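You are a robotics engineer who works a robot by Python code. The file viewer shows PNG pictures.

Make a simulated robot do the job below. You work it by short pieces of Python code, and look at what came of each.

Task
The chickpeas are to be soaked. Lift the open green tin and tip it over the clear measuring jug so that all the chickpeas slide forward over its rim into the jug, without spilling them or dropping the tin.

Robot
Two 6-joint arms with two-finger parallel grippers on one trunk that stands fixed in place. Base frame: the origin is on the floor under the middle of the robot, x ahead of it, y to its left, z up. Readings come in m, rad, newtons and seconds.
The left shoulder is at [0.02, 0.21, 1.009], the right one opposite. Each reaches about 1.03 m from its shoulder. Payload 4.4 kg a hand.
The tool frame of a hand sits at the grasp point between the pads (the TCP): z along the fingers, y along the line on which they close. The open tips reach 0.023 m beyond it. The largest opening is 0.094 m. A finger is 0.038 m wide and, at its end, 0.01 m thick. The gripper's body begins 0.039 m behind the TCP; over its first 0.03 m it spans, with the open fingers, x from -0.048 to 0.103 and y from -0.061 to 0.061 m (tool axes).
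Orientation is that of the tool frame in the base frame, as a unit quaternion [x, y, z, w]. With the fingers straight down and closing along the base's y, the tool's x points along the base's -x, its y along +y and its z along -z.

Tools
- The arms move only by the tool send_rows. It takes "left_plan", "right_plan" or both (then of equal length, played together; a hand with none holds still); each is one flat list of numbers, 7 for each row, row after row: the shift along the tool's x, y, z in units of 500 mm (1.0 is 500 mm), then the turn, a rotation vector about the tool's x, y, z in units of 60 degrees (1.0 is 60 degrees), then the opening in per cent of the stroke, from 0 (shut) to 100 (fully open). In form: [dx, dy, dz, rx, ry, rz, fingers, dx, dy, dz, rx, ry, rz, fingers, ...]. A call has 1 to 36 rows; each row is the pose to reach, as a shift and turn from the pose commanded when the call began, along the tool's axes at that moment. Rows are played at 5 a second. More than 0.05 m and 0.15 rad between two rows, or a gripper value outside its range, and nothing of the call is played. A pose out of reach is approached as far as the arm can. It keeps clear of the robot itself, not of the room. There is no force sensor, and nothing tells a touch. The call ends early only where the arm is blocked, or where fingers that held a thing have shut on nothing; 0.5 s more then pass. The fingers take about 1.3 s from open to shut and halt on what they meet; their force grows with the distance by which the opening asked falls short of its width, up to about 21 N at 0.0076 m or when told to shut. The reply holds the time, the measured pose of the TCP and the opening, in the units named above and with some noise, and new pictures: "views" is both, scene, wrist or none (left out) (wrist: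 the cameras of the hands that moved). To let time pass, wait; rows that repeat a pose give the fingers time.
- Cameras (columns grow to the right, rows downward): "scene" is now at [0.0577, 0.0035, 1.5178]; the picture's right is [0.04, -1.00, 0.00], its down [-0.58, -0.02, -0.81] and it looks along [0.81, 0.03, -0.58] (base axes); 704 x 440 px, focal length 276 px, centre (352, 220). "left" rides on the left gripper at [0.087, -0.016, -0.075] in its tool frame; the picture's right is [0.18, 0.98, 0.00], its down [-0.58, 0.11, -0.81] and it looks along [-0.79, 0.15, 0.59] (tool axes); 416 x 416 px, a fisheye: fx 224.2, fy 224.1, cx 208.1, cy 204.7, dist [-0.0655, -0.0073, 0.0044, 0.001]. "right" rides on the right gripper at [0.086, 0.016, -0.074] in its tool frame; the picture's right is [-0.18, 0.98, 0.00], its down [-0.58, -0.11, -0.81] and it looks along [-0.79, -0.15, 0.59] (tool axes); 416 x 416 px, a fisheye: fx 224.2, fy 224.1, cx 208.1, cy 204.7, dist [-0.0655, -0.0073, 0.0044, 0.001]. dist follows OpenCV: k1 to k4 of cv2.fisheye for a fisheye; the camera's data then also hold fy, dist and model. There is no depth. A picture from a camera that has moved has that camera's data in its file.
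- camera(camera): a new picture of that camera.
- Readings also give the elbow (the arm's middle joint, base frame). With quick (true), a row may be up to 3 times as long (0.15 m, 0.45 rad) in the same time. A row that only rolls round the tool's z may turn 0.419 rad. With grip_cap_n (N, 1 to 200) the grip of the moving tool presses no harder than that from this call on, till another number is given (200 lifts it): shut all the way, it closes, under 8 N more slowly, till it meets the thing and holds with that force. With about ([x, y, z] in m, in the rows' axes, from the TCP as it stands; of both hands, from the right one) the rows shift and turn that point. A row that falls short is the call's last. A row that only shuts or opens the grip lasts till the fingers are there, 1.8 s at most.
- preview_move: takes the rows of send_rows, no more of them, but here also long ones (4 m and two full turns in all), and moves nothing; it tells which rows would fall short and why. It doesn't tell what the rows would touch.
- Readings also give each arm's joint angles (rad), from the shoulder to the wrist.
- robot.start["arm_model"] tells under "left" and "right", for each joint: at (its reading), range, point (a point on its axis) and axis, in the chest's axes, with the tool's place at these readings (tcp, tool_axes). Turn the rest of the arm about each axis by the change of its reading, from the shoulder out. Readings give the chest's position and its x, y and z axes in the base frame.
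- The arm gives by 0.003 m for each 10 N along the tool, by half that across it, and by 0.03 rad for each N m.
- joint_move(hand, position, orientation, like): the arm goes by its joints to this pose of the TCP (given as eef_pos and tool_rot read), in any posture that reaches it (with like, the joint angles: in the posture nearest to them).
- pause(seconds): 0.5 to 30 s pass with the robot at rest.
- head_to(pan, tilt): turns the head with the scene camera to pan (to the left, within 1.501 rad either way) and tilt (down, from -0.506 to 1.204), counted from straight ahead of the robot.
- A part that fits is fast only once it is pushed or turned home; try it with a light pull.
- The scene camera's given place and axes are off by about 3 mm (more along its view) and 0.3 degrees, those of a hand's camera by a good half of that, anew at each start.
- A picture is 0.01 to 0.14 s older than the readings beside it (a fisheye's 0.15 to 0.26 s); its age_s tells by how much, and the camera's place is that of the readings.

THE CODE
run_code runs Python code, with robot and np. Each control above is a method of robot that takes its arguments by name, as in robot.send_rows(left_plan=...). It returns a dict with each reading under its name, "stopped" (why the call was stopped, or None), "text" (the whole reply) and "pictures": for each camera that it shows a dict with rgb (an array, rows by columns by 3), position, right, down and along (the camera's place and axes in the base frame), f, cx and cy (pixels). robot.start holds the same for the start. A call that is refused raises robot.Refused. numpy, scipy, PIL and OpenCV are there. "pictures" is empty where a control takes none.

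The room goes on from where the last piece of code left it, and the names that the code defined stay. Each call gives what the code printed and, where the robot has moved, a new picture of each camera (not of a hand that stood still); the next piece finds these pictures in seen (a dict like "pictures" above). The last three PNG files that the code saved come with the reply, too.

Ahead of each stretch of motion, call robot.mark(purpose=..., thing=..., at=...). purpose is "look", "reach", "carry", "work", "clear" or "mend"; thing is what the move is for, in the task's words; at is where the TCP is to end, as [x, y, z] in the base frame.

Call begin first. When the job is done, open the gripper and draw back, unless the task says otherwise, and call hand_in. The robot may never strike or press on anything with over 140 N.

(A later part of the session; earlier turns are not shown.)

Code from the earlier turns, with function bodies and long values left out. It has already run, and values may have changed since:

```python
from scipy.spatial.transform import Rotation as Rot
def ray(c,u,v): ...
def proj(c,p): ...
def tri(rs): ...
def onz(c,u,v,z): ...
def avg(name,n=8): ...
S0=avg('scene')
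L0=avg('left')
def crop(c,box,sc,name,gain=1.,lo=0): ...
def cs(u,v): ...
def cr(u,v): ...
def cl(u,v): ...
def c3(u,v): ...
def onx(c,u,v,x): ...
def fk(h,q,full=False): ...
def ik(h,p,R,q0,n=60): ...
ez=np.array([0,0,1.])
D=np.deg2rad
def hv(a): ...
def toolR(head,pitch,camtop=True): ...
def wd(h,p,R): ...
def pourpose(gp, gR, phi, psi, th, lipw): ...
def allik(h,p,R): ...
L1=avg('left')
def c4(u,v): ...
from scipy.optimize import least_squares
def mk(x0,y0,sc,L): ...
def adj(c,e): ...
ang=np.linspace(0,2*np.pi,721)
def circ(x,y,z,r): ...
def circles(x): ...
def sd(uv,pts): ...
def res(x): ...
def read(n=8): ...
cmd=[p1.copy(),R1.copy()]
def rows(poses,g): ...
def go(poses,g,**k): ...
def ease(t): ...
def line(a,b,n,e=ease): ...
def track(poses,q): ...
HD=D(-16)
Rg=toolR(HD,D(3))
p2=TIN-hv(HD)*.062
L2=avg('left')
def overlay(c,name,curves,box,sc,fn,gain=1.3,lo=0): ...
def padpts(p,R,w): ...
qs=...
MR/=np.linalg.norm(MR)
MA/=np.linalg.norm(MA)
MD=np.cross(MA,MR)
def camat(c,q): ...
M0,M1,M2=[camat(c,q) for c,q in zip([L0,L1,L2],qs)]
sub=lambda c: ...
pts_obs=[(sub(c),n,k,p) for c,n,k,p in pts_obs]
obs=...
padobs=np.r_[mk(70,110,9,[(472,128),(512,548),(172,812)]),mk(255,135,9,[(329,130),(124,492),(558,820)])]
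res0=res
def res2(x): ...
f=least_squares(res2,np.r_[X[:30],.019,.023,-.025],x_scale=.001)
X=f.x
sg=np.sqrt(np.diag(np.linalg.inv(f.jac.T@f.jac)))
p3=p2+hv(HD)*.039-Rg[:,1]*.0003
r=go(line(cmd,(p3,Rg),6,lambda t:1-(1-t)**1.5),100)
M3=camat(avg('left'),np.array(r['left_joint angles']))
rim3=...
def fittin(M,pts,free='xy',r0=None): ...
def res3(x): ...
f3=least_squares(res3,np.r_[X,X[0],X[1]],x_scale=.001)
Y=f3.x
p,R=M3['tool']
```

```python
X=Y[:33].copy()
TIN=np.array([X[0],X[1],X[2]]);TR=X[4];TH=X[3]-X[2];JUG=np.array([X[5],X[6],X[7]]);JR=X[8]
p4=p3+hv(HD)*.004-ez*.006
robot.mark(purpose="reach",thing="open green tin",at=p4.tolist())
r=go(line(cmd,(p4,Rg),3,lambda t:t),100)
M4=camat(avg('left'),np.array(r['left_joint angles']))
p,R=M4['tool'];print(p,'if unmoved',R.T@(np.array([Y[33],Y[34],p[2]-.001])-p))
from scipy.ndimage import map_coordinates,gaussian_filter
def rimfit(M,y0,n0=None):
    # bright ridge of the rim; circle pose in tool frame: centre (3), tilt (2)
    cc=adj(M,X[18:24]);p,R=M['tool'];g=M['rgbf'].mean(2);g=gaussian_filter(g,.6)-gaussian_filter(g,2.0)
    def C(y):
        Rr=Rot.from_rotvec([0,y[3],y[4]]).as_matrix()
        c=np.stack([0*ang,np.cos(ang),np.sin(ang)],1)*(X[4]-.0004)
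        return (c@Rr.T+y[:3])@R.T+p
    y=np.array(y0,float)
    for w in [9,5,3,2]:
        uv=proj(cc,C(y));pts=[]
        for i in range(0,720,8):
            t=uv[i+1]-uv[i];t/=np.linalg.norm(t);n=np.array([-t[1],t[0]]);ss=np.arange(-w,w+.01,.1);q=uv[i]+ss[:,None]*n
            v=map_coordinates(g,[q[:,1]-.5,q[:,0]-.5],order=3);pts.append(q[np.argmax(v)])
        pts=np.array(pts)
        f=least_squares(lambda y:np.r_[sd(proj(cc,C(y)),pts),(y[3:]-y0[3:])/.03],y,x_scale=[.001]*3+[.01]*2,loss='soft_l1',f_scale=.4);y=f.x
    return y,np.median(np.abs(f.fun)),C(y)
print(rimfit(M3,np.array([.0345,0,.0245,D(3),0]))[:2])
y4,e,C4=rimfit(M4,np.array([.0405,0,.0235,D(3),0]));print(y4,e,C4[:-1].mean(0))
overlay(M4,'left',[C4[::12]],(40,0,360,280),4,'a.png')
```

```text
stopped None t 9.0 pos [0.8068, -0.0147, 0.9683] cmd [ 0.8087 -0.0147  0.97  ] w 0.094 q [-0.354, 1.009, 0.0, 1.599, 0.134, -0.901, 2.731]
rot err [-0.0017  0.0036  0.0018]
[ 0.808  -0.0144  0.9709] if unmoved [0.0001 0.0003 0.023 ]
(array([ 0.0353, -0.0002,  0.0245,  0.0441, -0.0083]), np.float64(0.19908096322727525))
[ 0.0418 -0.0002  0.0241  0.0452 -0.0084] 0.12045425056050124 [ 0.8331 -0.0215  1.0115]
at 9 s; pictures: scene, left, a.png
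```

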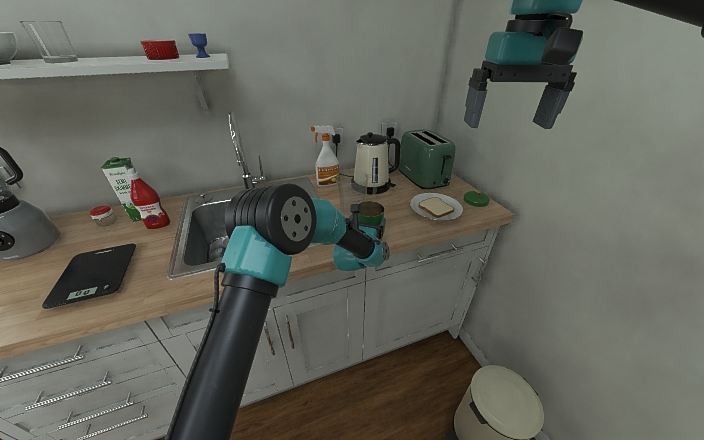

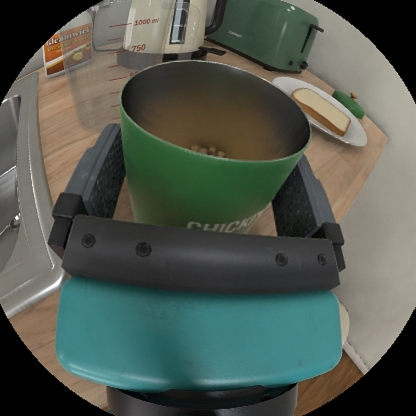

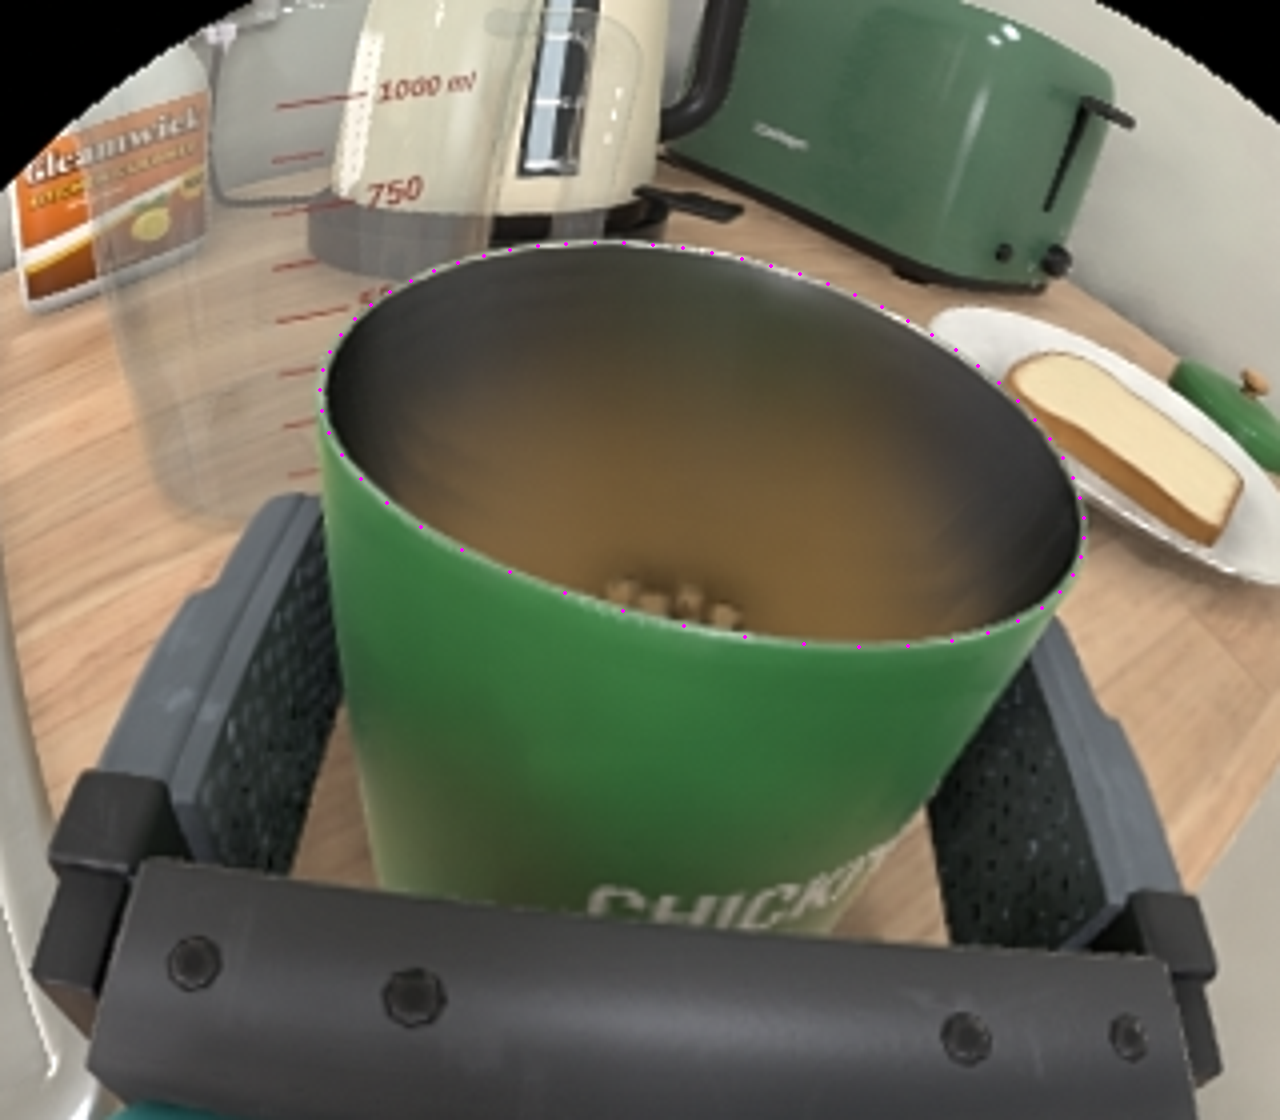

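```python
robot.mark(purpose="reach",thing="open green tin",at=p4.tolist())
r=go([tuple(cmd)],0,grip_cap_n=16)
qq=np.array(r['left_joint angles'])
M5=camat(avg('left'),qq)
y5,e,C5=rimfit(M5,np.array([.0415,0,.024,D(3),0]));print(y5,e,C5[:-1].mean(0))
```

```text
stopped None t 9.8 pos [0.8069, -0.0147, 0.9683] cmd [ 0.8087 -0.0147  0.97  ] w 0.0934 q [-0.354, 1.011, 0.0, 1.599, 0.134, -0.899, 2.731]
rot err [-0.0045  0.0008  0.0014]
[ 0.0418 -0.0002  0.0241  0.0454 -0.0081] 0.14718719257156318 [ 0.8329 -0.0222  1.0095]
at 10 s; pictures: scene
```

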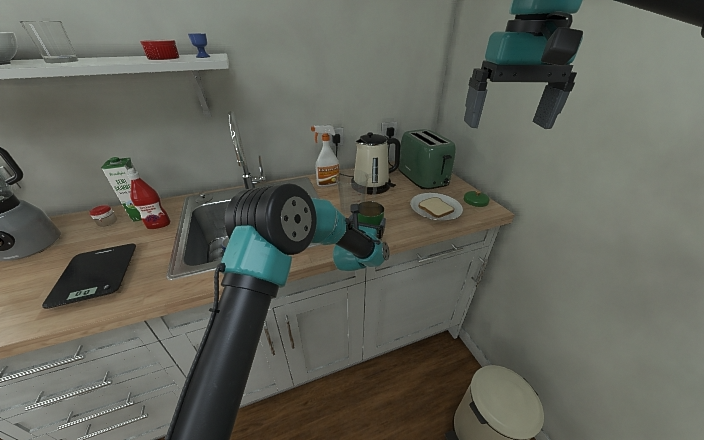

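```python
from scipy.interpolate import PchipInterpolator as PC
TINP=np.array([.8332,-.0217,1.011-TH])
gp=p4-TINP;gR=Rg.copy();PHI=HD-np.pi/2
print(gp,TH,TR,JUG,JR)
a_=np.linspace(0,2*np.pi,72,endpoint=False)
tinpts=np.array([[.0475*np.cos(a),.0475*np.sin(a),z] for a in a_ for z in np.linspace(0,TH,21)])
def box(x,y,z,n=9): return np.array(np.meshgrid(np.linspace(*x,n),np.linspace(*y,n),np.linspace(*z,n))).reshape(3,-1).T
handpts=np.r_[box((-.019,.019),(.047,.061),(-.04,.023)),box((-.019,.019),(-.061,-.047),(-.04,.023)),box((-.048,.048),(-.061,.061),(-.2,-.039),15),box((.04,.108),(-.04,.008),(-.11,-.055))]
jugpts=np.array([[JUG[0]+(JR+.001-.08*d)*np.cos(a),JUG[1]+(JR+.001-.08*d)*np.sin(a),JUG[2]-d] for a in a_ for d in np.linspace(0,.14,15)])
spout=np.array([JUG+hv(D(a))*(JR+.015*(1-abs(a-100)/35)) for a in range(65,136,5)])
jugpts=np.r_[jugpts,spout,[JUG+hv(D(-80))*(JR+d)-ez*.003 for d in np.linspace(0,.045,8)]]
from scipy.spatial import cKDTree
JT=cKDTree(jugpts)
def clear(p,R):
    Rt=R@gR.T;o=p-Rt@gp
    return JT.query(tinpts@Rt.T+o)[0].min(),JT.query(handpts@R.T+p)[0].min()
ths=[0,25,50,62,75,90,105,120,135]
up=PC(ths,[.098,.068,.038,.030,.026,.023,.020,.017,.015])
ht=PC(ths,[.062,.066,.056,.047,.037,.026,.020,.016,.016])
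def pp(th,psi): return pourpose(gp,gR,PHI,psi,D(th),JUG-hv(psi)*up(th)+ez*ht(th))[:2]
for hd in [-30,-20,10,18]:
    print(hd);q=qq.copy()
    for P_ in line(cmd,pp(0,D(hd-90)),20): q,e=ik('left',*P_,q,100)
    for th in ths:
        P_=pp(th,D(hd-90));q,e=ik('left',*P_,q,200);print(th,P_[0].round(3),q.round(2),round(e,4),round(wd('left',*P_),3),np.round(clear(*P_),3))
```

```text
[-0.0245  0.007   0.0557] 0.09665367922857482 0.04656478343384594 [0.9756 0.0451 1.0555] 0.05665725100066068
-30
0 [1.026 0.183 1.077] [ 0.04  1.36  0.    0.42 -1.66 -0.51  3.  ] 0.2743 0.858 [0.039 0.024]
25 [1.017 0.168 1.104] [-0.    1.24  0.    0.63 -1.44 -0.45  3.  ] 0.1424 0.85 [0.036 0.022]
50 [1.003 0.144 1.121] [-0.06  1.15  0.    0.8  -1.16 -0.41  3.  ] 0.0009 0.835 [0.029 0.015]
62 [0.998 0.134 1.124] [-0.08  1.12  0.    0.85 -1.06 -0.41  2.7 ] 0.0 0.829 [0.028 0.014]
75 [0.992 0.125 1.127] [-0.1   1.11  0.    0.89 -0.97 -0.41  2.38] 0.0 0.824 [0.027 0.013]
90 [0.986 0.113 1.128] [-0.12  1.09  0.    0.93 -0.87 -0.42  2.03] 0.0 0.817 [0.025 0.012]
105 [0.977 0.099 1.131] [-0.15  1.07  0.    0.97 -0.78 -0.44  1.68] 0.0 0.809 [0.028 0.007]
120 [0.968 0.083 1.132] [-0.17  1.05  0.    1.01 -0.7  -0.45  1.35] 0.0 0.801 [0.033 0.006]
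135 [0.959 0.067 1.133] [-0.19  1.04  0.    1.05 -0.64 -0.47  1.03] 0.0 0.794 [0.034 0.007]
-20
0 [1.001 0.19  1.077] [-0.05  1.13  0.    0.89 -0.78 -0.38  3.  ] 0.1017 0.82 [0.036 0.021]
25 [0.995 0.174 1.104] [-0.09  1.09  0.    0.9  -0.66 -0.33  2.97] 0.0 0.815 [0.033 0.018]
50 [0.986 0.147 1.121] [-0.14  1.06  0.    0.93 -0.47 -0.31  2.36] 0.0 0.806 [0.027 0.013]
62 [0.982 0.137 1.124] [-0.16  1.05  0.    0.94 -0.39 -0.32  2.08] 0.0 0.802 [0.026 0.012]
75 [0.978 0.127 1.127] [-0.17  1.05  0.    0.95 -0.33 -0.33  1.79] 0.0 0.799 [0.026 0.012]
90 [0.974 0.114 1.128] [-0.19  1.04  0.    0.96 -0.26 -0.35  1.47] 0.0 0.794 [0.025 0.012]
105 [0.968 0.098 1.131] [-0.21  1.04  0.    0.98 -0.21 -0.37  1.16] 0.0 0.79 [0.028 0.007]
120 [0.962 0.081 1.132] [-0.23  1.03  0.    1.   -0.17 -0.39  0.86] 0.0 0.785 [0.033 0.006]
135 [0.956 0.064 1.133] [-0.25  1.03  0.    1.02 -0.14 -0.41  0.57] 0.0 0.781 [0.034 0.007]
10
0 [0.925 0.183 1.077] [-0.18  0.97  0.    1.09  0.67 -0.61  2.22] 0.0 0.738 [0.025 0.012]
25 [0.928 0.166 1.104] [-0.21  0.97  0.    1.03  0.79 -0.6   1.66] 0.0 0.746 [0.024 0.011]
50 [0.933 0.139 1.121] [-0.25  0.99  0.    0.96  0.88 -0.62  1.13] 0.0 0.757 [0.02  0.008]
62 [0.935 0.127 1.124] [-0.26  1.    0.    0.93  0.9  -0.63  0.9 ] 0.0 0.762 [0.021 0.009]
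75 [0.937 0.117 1.127] [-0.27  1.02  0.    0.91  0.91 -0.64  0.66] 0.0 0.766 [0.023 0.01 ]
90 [0.939 0.104 1.128] [-0.29  1.04  0.    0.88  0.91 -0.65  0.39] 0.0 0.77 [0.025 0.012]
105 [0.942 0.087 1.131] [-0.31  1.06  0.    0.84  0.92 -0.66  0.11] 0.0 0.776 [0.028 0.007]
120 [0.946 0.069 1.132] [-0.32  1.09  0.    0.8   0.94 -0.66 -0.17] 0.0 0.783 [0.033 0.006]
135 [0.949 0.052 1.133] [-0.34  1.12  0.    0.76  0.95 -0.66 -0.46] 0.0 0.789 [0.034 0.007]
18
0 [0.907 0.175 1.077] [-0.22  0.97  0.    1.12  0.82 -0.76  2.12] 0.0 0.728 [0.027 0.016]
25 [0.912 0.159 1.104] [-0.25  0.97  0.    1.04  0.92 -0.76  1.57] 0.0 0.74 [0.025 0.014]
50 [0.921 0.132 1.121] [-0.28  1.    0.    0.95  0.99 -0.77  1.05] 0.0 0.757 [0.022 0.01 ]
62 [0.924 0.121 1.124] [-0.29  1.02  0.    0.91  1.01 -0.78  0.81] 0.0 0.763 [0.022 0.01 ]
75 [0.927 0.111 1.127] [-0.3   1.04  0.    0.88  1.02 -0.79  0.57] 0.0 0.769 [0.024 0.011]
90 [0.932 0.098 1.128] [-0.31  1.07  0.    0.84  1.02 -0.79  0.29] 0.0 0.776 [0.025 0.012]
105 [0.937 0.082 1.131] [-0.33  1.1   0.    0.78  1.04 -0.8   0.  ] 0.0 0.784 [0.028 0.007]
120 [0.942 0.065 1.132] [-0.34  1.13  0.    0.72  1.05 -0.79 -0.29] 0.0 0.793 [0.033 0.007]
135 [0.948 0.048 1.133] [-0.36  1.17  0.    0.64  1.07 -0.78 -0.59] 0.0 0.802 [0.034 0.007]
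at 10 s; pictures: none, as the robot has not moved
```

```python
ht=PC(ths,[.066,.070,.060,.051,.041,.031,.027,.025,.025])
PSI=D(3-90)
p5=p4+ez*.02
robot.mark(purpose="carry",thing="open green tin",at=pp(45,PSI)[0].tolist())
r=go(line(cmd,(p5,Rg),3),0)
qq=np.array(r['left_joint angles'])
M6=camat(avg('left'),qq)
y6,e,C6=rimfit(M6,np.array([.0415,0,.024,D(3),0]));print(y6,e,C6[:-1].mean(0))
```

```text
stopped None t 10.7 pos [0.8094, -0.0146, 0.9906] cmd [ 0.8087 -0.0147  0.99  ] w 0.0934 q [-0.365, 0.981, 0.0, 1.592, 0.154, -0.862, 2.717]
rot err [-0.0045  0.0008  0.0014]
[ 0.0419 -0.0002  0.024   0.046  -0.0111] 0.18620186259329588 [ 0.8342 -0.0229  1.0307]
at 11 s; pictures: scene, left
```

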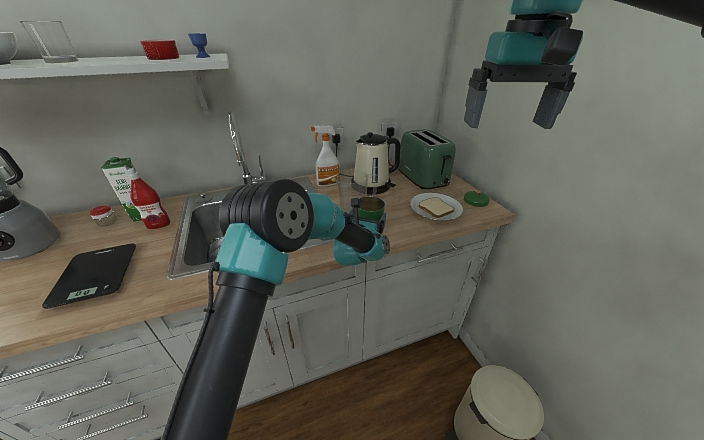

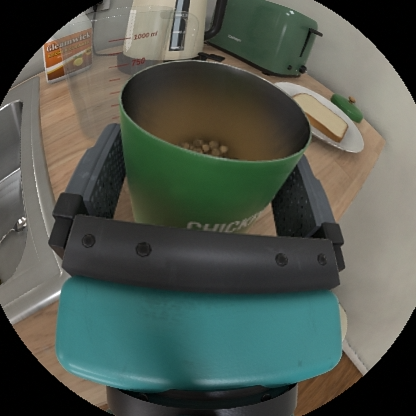

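```python
from scipy.interpolate import CubicSpline
def spline(keys,ts,n):
    R0_=keys[0][1]
    V=np.array([np.r_[p,Rot.from_matrix(R0_.T@R).as_rotvec()] for p,R in keys])
    cs_=PC(ts,V)
    return [(v[:3],R0_@Rot.from_rotvec(v[3:]).as_matrix()) for v in cs_(np.arange(1,n+1)/n*ts[-1])]
keys=[tuple(cmd),(np.array([.806,.0,1.025]),toolR(D(-14),D(3))),(np.array([.812,.075,1.07]),toolR(D(-7),D(3))),(np.array([.87,.16,1.09]),toolR(D(0),D(3))),pp(15,PSI),pp(30,PSI),pp(45,PSI)]
path=spline(keys,[0,2.5,6,10,14.5,18,23],23)
q=qq.copy();last=cmd
for P_ in path:
    q,e=ik('left',*P_,q,200);print(P_[0].round(3),q.round(2),round(e,4),np.round(clear(*P_),3),round(np.linalg.norm(P_[0]-last[0]),3),round(Rot.from_matrix(last[1].T@P_[1]).magnitude(),3));last=P_
print(robot.preview_move(left_plan=rows(path+[pp(t,PSI) for t in range(52,136,7)],0))['text'])
```

```text
[ 0.807 -0.012  1.004] [-0.37  0.96  0.    1.6   0.18 -0.85  2.7 ] 0.0 [0.053 0.074] 0.015 0.009
[ 0.806 -0.004  1.018] [-0.37  0.93  0.    1.6   0.2  -0.83  2.68] 0.0 [0.05  0.075] 0.016 0.016
[0.806 0.006 1.032] [-0.37  0.9   0.    1.61  0.23 -0.82  2.66] 0.0 [0.046 0.076] 0.017 0.021
[0.807 0.026 1.047] [-0.36  0.87  0.    1.61  0.26 -0.81  2.64] 0.0 [0.04 0.08] 0.025 0.034
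[0.809 0.051 1.06 ] [-0.34  0.84  0.    1.61  0.29 -0.79  2.61] 0.0 [0.036 0.087] 0.028 0.04
[0.812 0.075 1.07 ] [-0.31  0.81  0.    1.61  0.31 -0.78  2.59] 0.0 [0.036 0.091] 0.026 0.037
[0.82  0.099 1.077] [-0.29  0.8   0.    1.59  0.33 -0.76  2.57] 0.0 [0.035 0.08 ] 0.026 0.034
[0.835 0.125 1.082] [-0.26  0.8   0.    1.54  0.34 -0.73  2.55] 0.0 [0.034 0.066] 0.03 0.034
[0.853 0.147 1.087] [-0.23  0.81  0.    1.47  0.36 -0.69  2.52] 0.0 [0.033 0.053] 0.029 0.031
[0.87 0.16 1.09] [-0.21  0.83  0.    1.4   0.38 -0.65  2.49] 0.0 [0.029 0.044] 0.022 0.024
[0.888 0.167 1.092] [-0.2   0.86  0.    1.32  0.42 -0.61  2.43] 0.0 [0.023 0.035] 0.02 0.029
[0.91  0.172 1.094] [-0.19  0.9   0.    1.21  0.47 -0.56  2.32] 0.0 [0.019 0.022] 0.022 0.057
[0.929 0.177 1.095] [-0.18  0.94  0.    1.11  0.53 -0.51  2.18] 0.0 [0.02  0.014] 0.02 0.074
[0.941 0.179 1.097] [-0.18  0.97  0.    1.04  0.57 -0.48  2.05] 0.0 [0.025 0.012] 0.013 0.077
[0.943 0.179 1.099] [-0.18  0.97  0.    1.02  0.6  -0.47  1.96] 0.0 [0.027 0.014] 0.003 0.07
[0.944 0.175 1.104] [-0.18  0.97  0.    1.01  0.62 -0.47  1.85] 0.0 [0.027 0.014] 0.006 0.078
[0.944 0.171 1.109] [-0.19  0.97  0.    1.    0.65 -0.47  1.75] 0.0 [0.027 0.013] 0.007 0.079
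[0.944 0.166 1.113] [-0.2   0.97  0.    0.99  0.67 -0.47  1.65] 0.0 [0.026 0.013] 0.006 0.07
[0.944 0.163 1.115] [-0.2   0.98  0.    0.98  0.69 -0.47  1.57] 0.0 [0.026 0.013] 0.004 0.061
[0.944 0.159 1.118] [-0.21  0.98  0.    0.97  0.71 -0.47  1.5 ] 0.0 [0.026 0.013] 0.004 0.057
[0.944 0.155 1.12 ] [-0.21  0.98  0.    0.97  0.72 -0.47  1.43] 0.0 [0.026 0.012] 0.004 0.053
[0.945 0.152 1.121] [-0.21  0.98  0.    0.96  0.73 -0.47  1.37] 0.0 [0.025 0.012] 0.004 0.048
[0.945 0.148 1.122] [-0.22  0.98  0.    0.95  0.74 -0.48  1.32] 0.0 [0.024 0.011] 0.004 0.042
every row is in reach
at 11 s; pictures: scene
```

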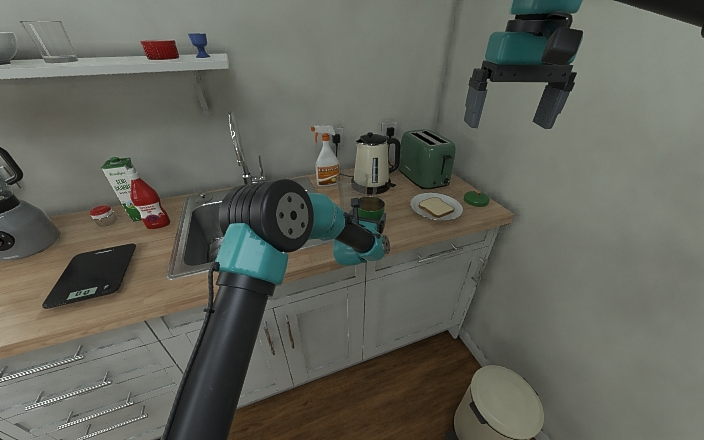

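```python
overlay(M1,'left',[circles(X)['jugrim'][::20],spout[::2]],(75,10,205,100),9,'a.png',1.3,0)
overlay(S0,'scene',[circles(X)['jugrim'][::30],spout[::3]],(322,158,388,208),16,'b.png',1.8,0)
```

```text
at 11 s; pictures: a.png, b.png
```

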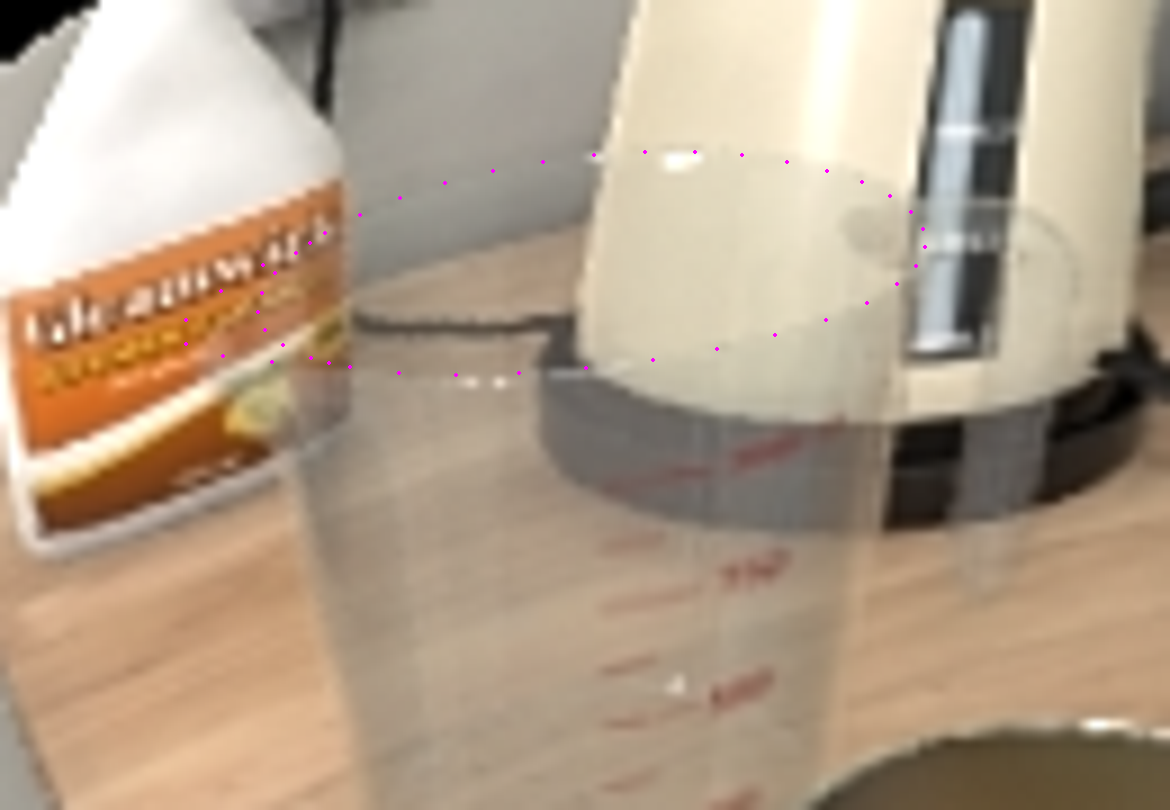

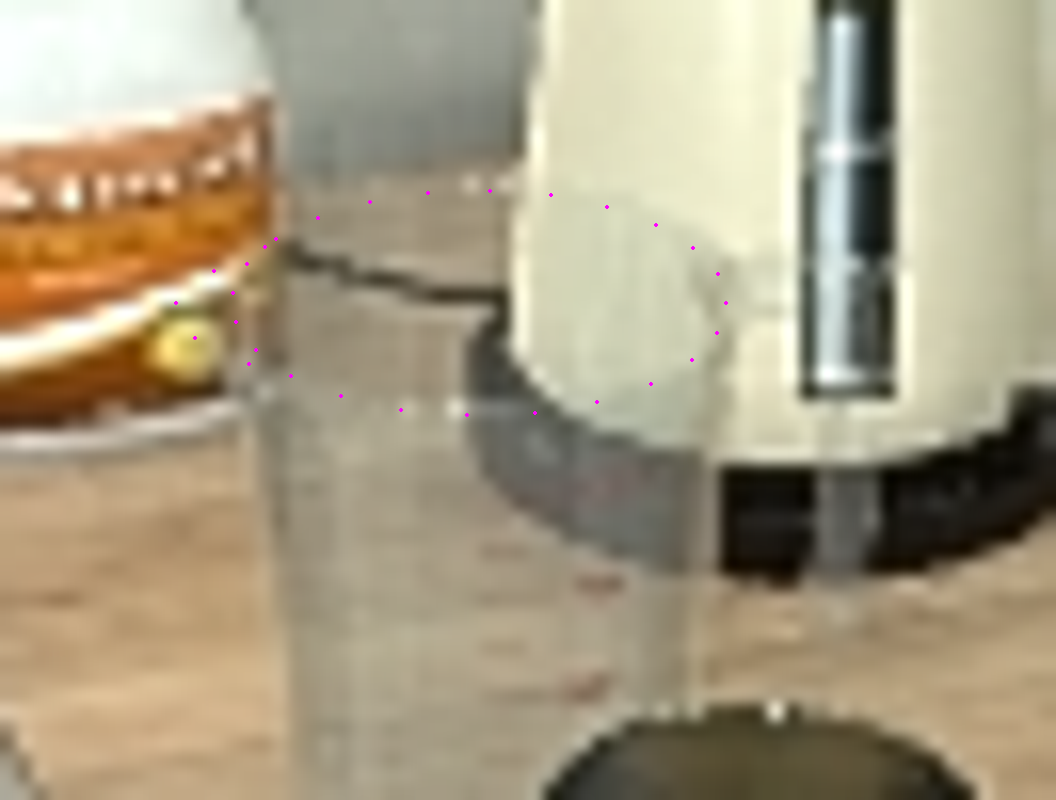

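```python
keys[3]=(np.array([.868,.166,1.092]),toolR(D(0),D(3)))
path=spline(keys,[0,2.5,6,10,14.5,18,23],23)
robot.mark(purpose="carry",thing="open green tin",at=path[-1][0].tolist())
r=go(path,0)
def look():
    global qq,M,S,RR
    qq=np.array(r['left_joint angles'])
    M=camat(avg('left',3),qq);S=avg('scene',3);RR=avg('right',2)
    y,e,C=rimfit(M,np.array([.0415,0,.024,D(3),0]));print(y,e,C[:-1].mean(0),'lip',C[np.argmin(C[:,2])]-JUG)
    overlay(M,'left',[circles(X)['jugrim'][::20]],(0,0,416,300),3,'a.png')
    overlay(S,'scene',[circles(X)['jugrim'][::40]],(285,120,415,245),8,'b.png',1.6)
look()
```

```text
stopped None t 15.7 pos [0.9432, 0.1483, 1.1217] cmd [0.9447 0.1484 1.1223] w 0.0932 q [-0.22, 0.981, 0.0, 0.953, 0.757, -0.475, 1.311]
rot err [-0.0006 -0.0039 -0.001 ]
[ 0.0422 -0.0005  0.0238  0.0488 -0.0042] 0.20941728616472063 [0.9716 0.1206 1.1535] lip [-0.0019  0.0428  0.0655]
at 16 s; pictures: scene, left, a.png, b.png
```

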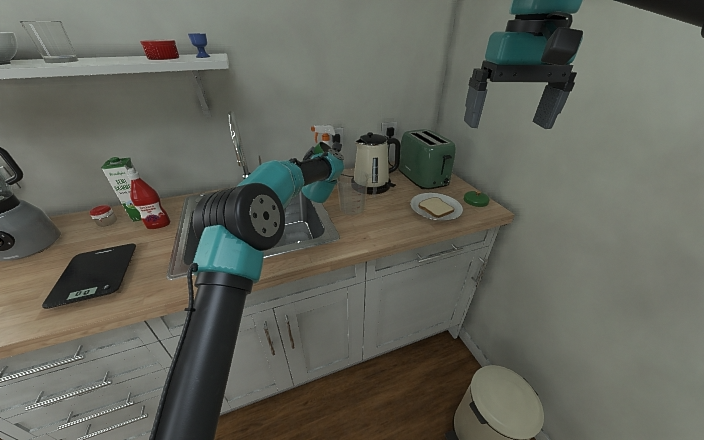

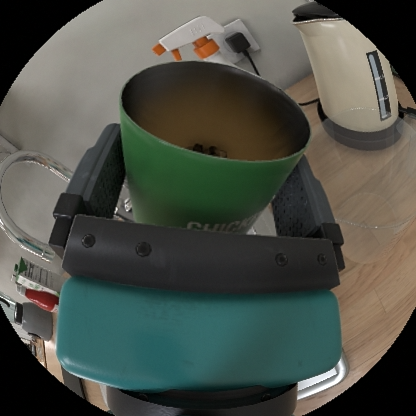

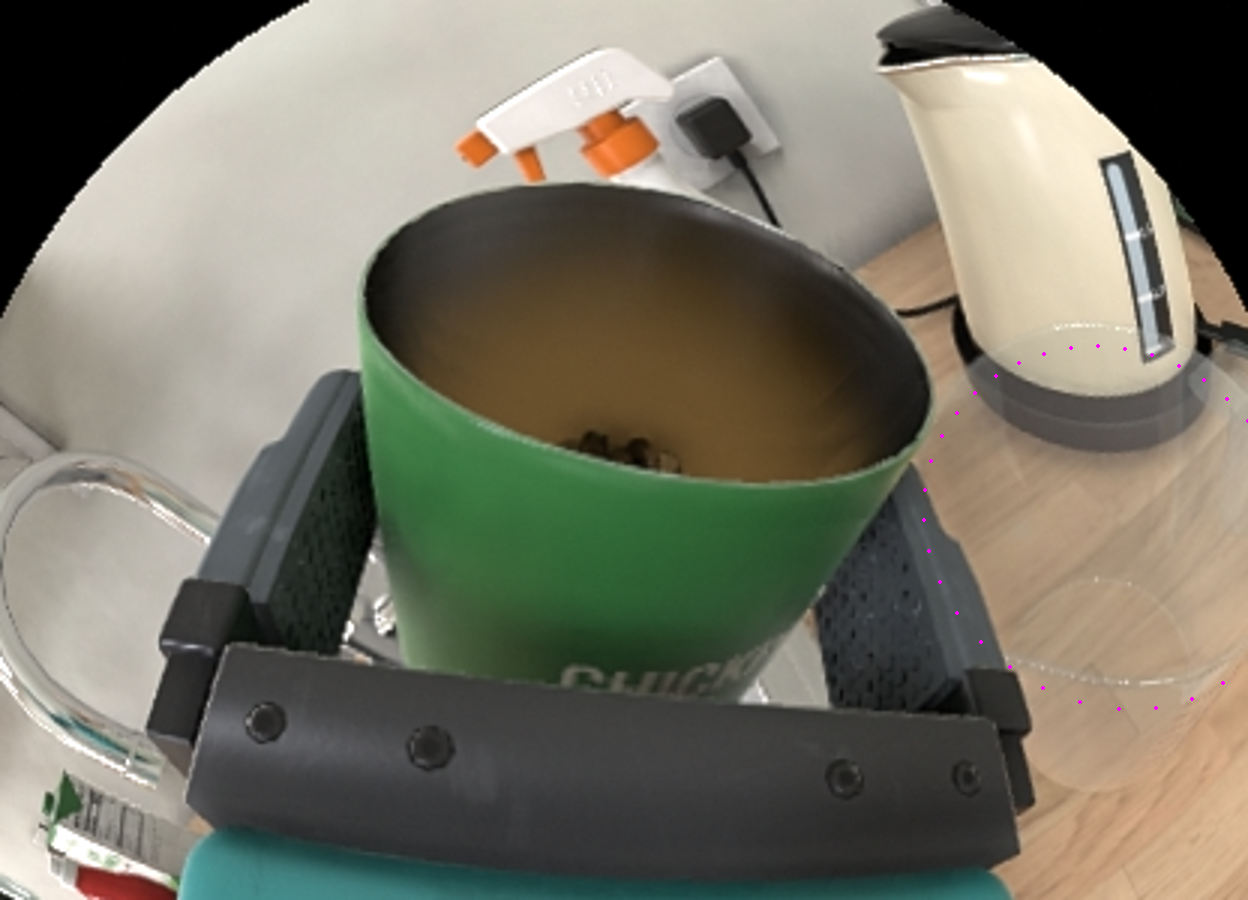

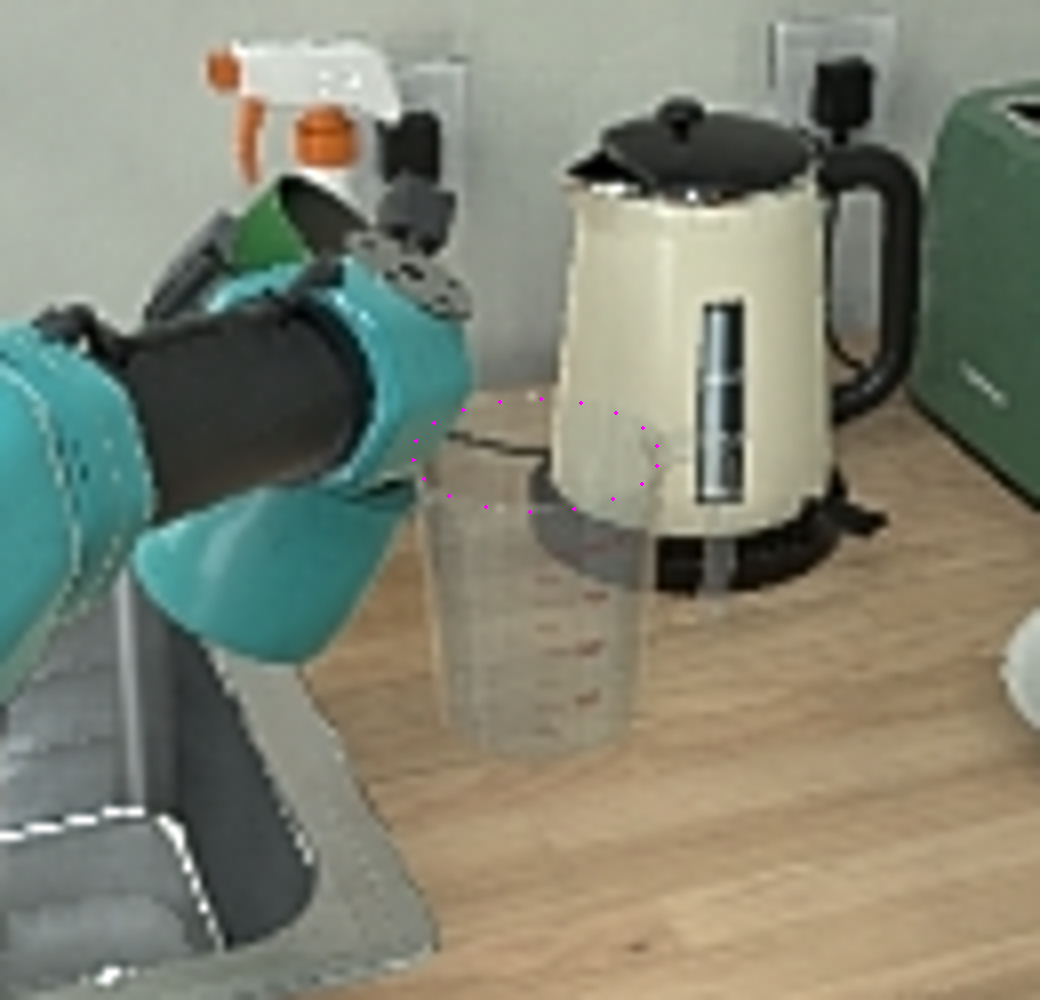

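```python
M7=M
obs+=[(M7,'left','jugrim',mk(0,0,3,[(1020,342),(1060,328),(1100,324),(1135,329),(1190,352),(1020,662),(1070,678),(1120,685),(1170,682),(1210,668),(1240,645)]))]
f3=least_squares(res3,Y,x_scale=.001);Y2=f3.x
print(Y2[:12],Y2[18:24],np.sqrt(np.mean(f3.fun**2)))
X[5:10]=Y2[5:10]
overlay(M7,'left',[circles(X)['jugrim'][::20],circles(X)['jugbase'][::20]],(280,80,416,290),6,'a.png',1.6,30)
```

```text
[ 0.8272 -0.0212  0.914   1.0109  0.0467  0.9847  0.0439  1.0527  0.06    0.0532  0.7605 -0.0397] [ 0.0008  0.0009  0.0029 -0.0004  0.0058 -0.0024] 1.014518398505687
at 16 s; pictures: a.png
```

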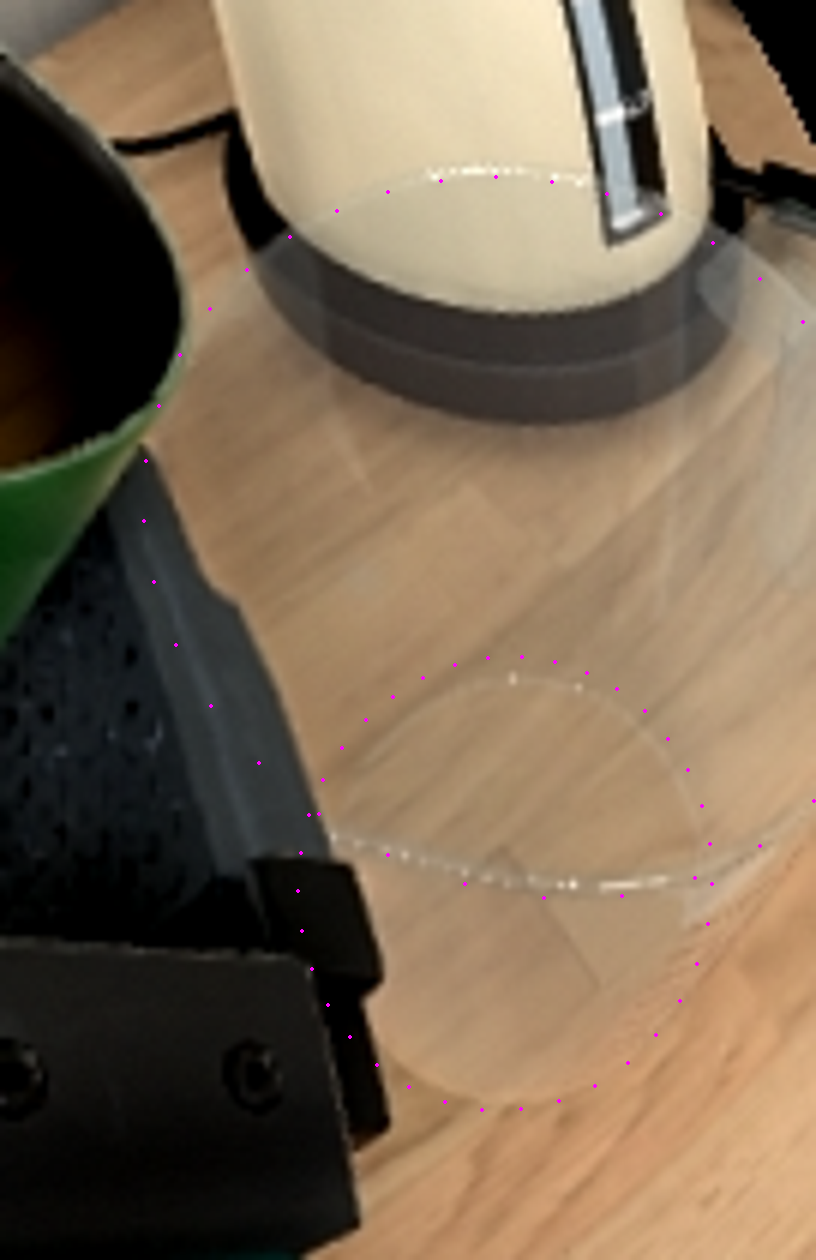

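```python
JUG=np.array([.9855,.044,1.054]);JR=.06
jugpts=np.array([[JUG[0]+(JR+.001-.06*d)*np.cos(a),JUG[1]+(JR+.001-.06*d)*np.sin(a),JUG[2]-d] for a in a_ for d in np.linspace(0,.14,15)])
spout=np.array([JUG+hv(D(a))*(JR+.012*(1-abs(a-110)/35)) for a in range(75,146,5)])
jugpts=np.r_[jugpts,spout,[JUG+hv(D(-70))*(JR+d)-ez*.003 for d in np.linspace(0,.045,8)]];JT=cKDTree(jugpts)
tl=[48,52,56,60,63,66,68.5,71,73,75,77,78.5,80]
off=cmd[0]-pp(45,PSI)[0]
path=[(pp(t,PSI)[0]+off*max(0,1-(i+1)/4),pp(t,PSI)[1]) for i,t in enumerate(tl)]
cl_=np.array([clear(*P_) for P_ in path]);print(cl_.T,[np.round(clear(*pp(t,PSI)),3) for t in (90,100,110,120,130)])
assert cl_.min()>.008
robot.mark(purpose="work",thing="tip the chickpeas from the green tin into the clear measuring jug",at=path[-1][0].tolist())
r=go(path,0)
look()
```

```text
[[0.0272 0.0272 0.0268 0.0266 0.027  0.0274 0.0276 0.0279 0.0281 0.0283 0.0284 0.0285 0.0286]
 [0.0135 0.0132 0.0126 0.0124 0.0129 0.0131 0.0134 0.0138 0.0142 0.0143 0.0146 0.0147 0.0149]] [array([0.03 , 0.017]), array([0.034, 0.013]), array([0.038, 0.01 ]), array([0.043, 0.009]), array([0.044, 0.009])]
stopped None t 19.4 pos [0.9573, 0.116, 1.1288] cmd [0.9562 0.1159 1.13  ] w 0.0932 q [-0.253, 1.038, 0.0, 0.843, 0.838, -0.48, 0.611]
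rot err [-0.0043  0.0039  0.0005]
[ 0.0423 -0.0006  0.0238  0.051  -0.0046] 0.24272120582850581 [0.9839 0.0759 1.1396] lip [-0.0012  0.0236  0.0402]
at 20 s; pictures: scene, left, a.png, b.png
```

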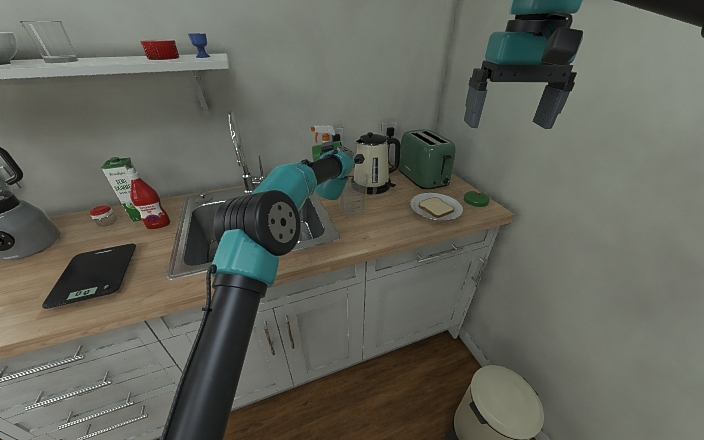

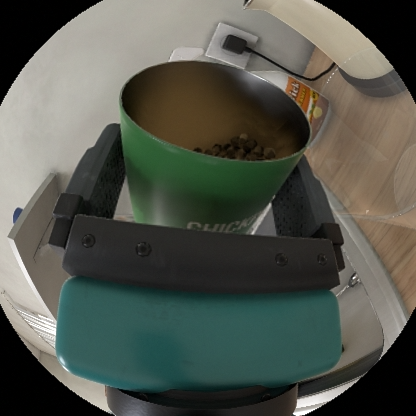

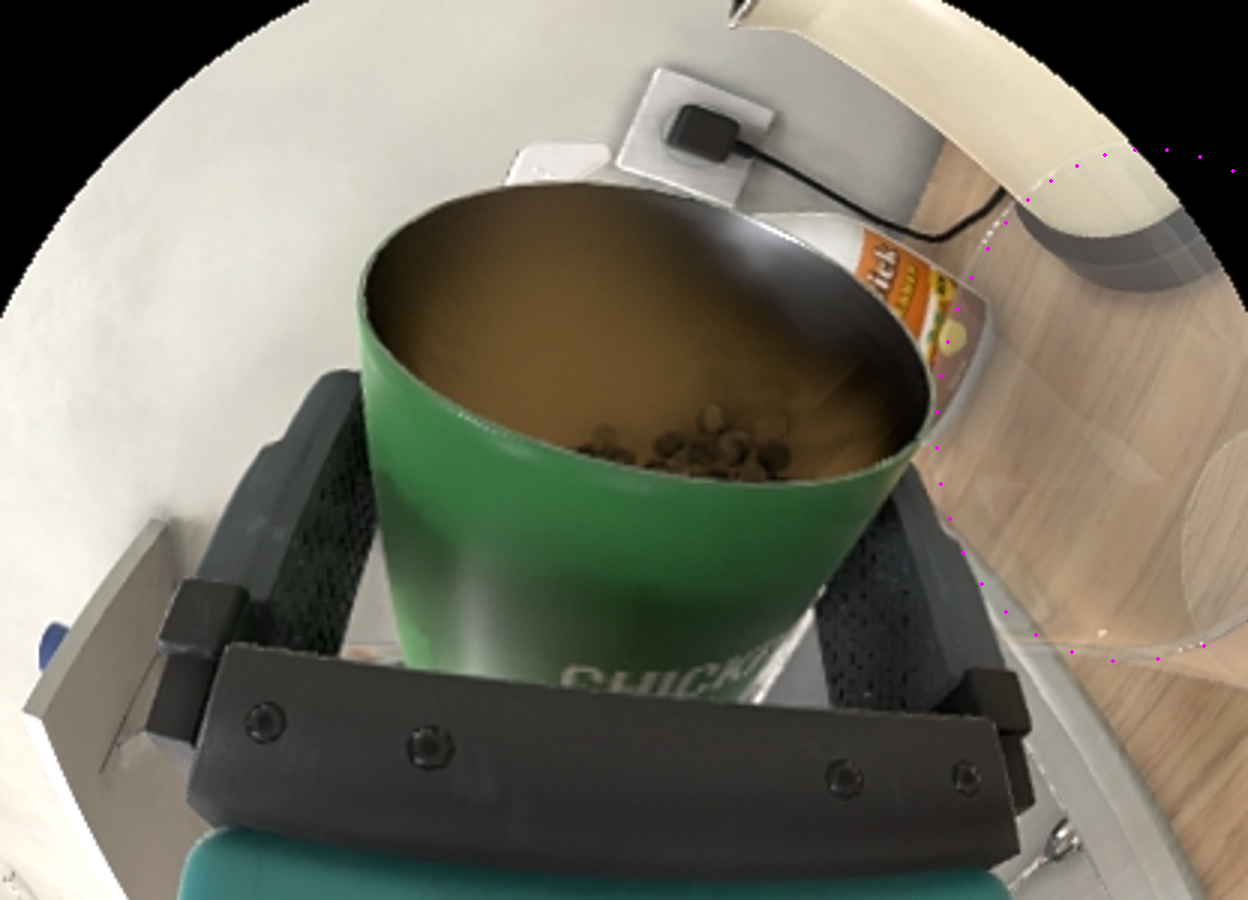

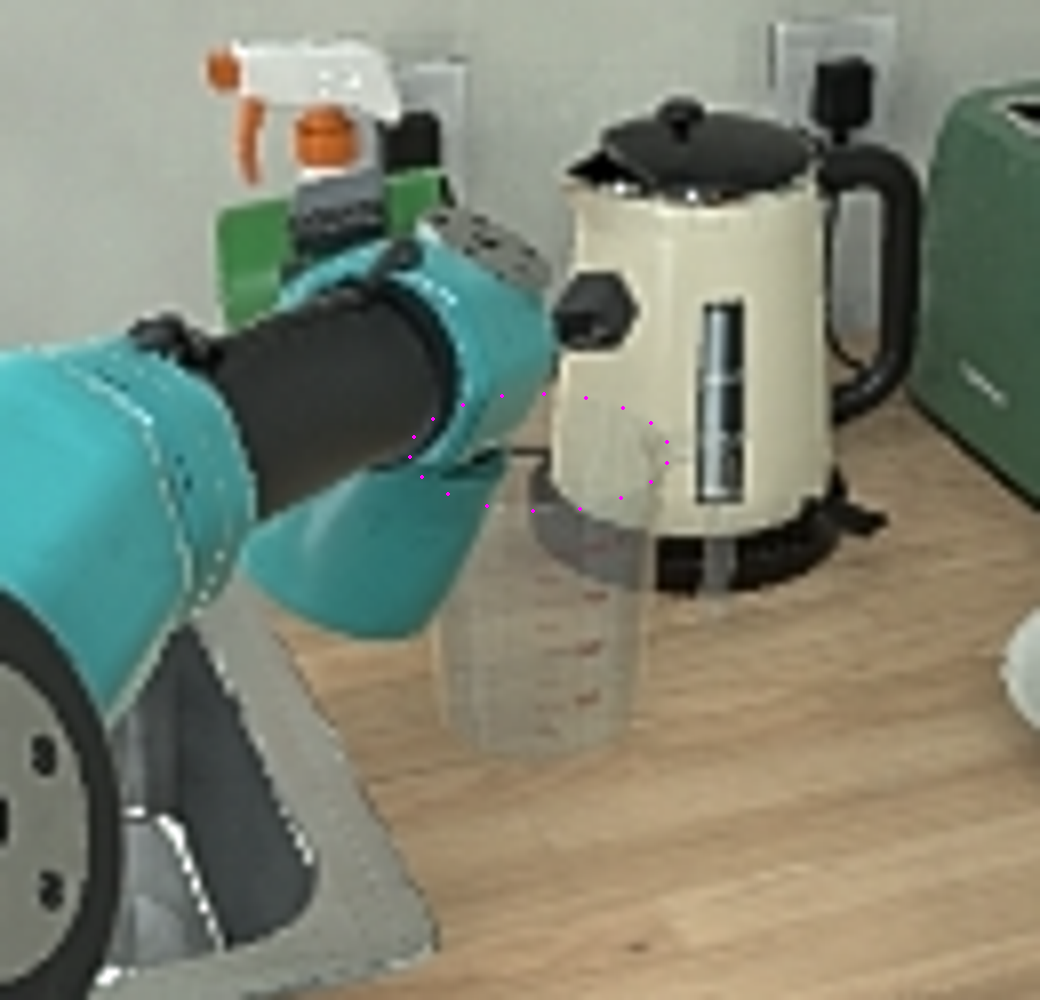

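```python
path=[pp(t,PSI) for t in np.linspace(80,104,21)[1:]]
robot.mark(purpose="work",thing="tip the chickpeas from the green tin into the clear measuring jug",at=path[-1][0].tolist())
r=go(path,0)
look()
```

```text
stopped None t 24.7 pos [0.9577, 0.0919, 1.1361] cmd [0.9575 0.0913 1.1363] w 0.0932 q [-0.281, 1.063, 0.0, 0.805, 0.855, -0.503, 0.171]
rot err [-0.0018  0.0021 -0.0016]
[ 0.0433 -0.0002  0.0222  0.0412 -0.009 ] 0.3804102790124506 [0.9839 0.051  1.1277] lip [-0.0022  0.0178  0.0288]
at 26 s; pictures: scene, left, a.png, b.png
```

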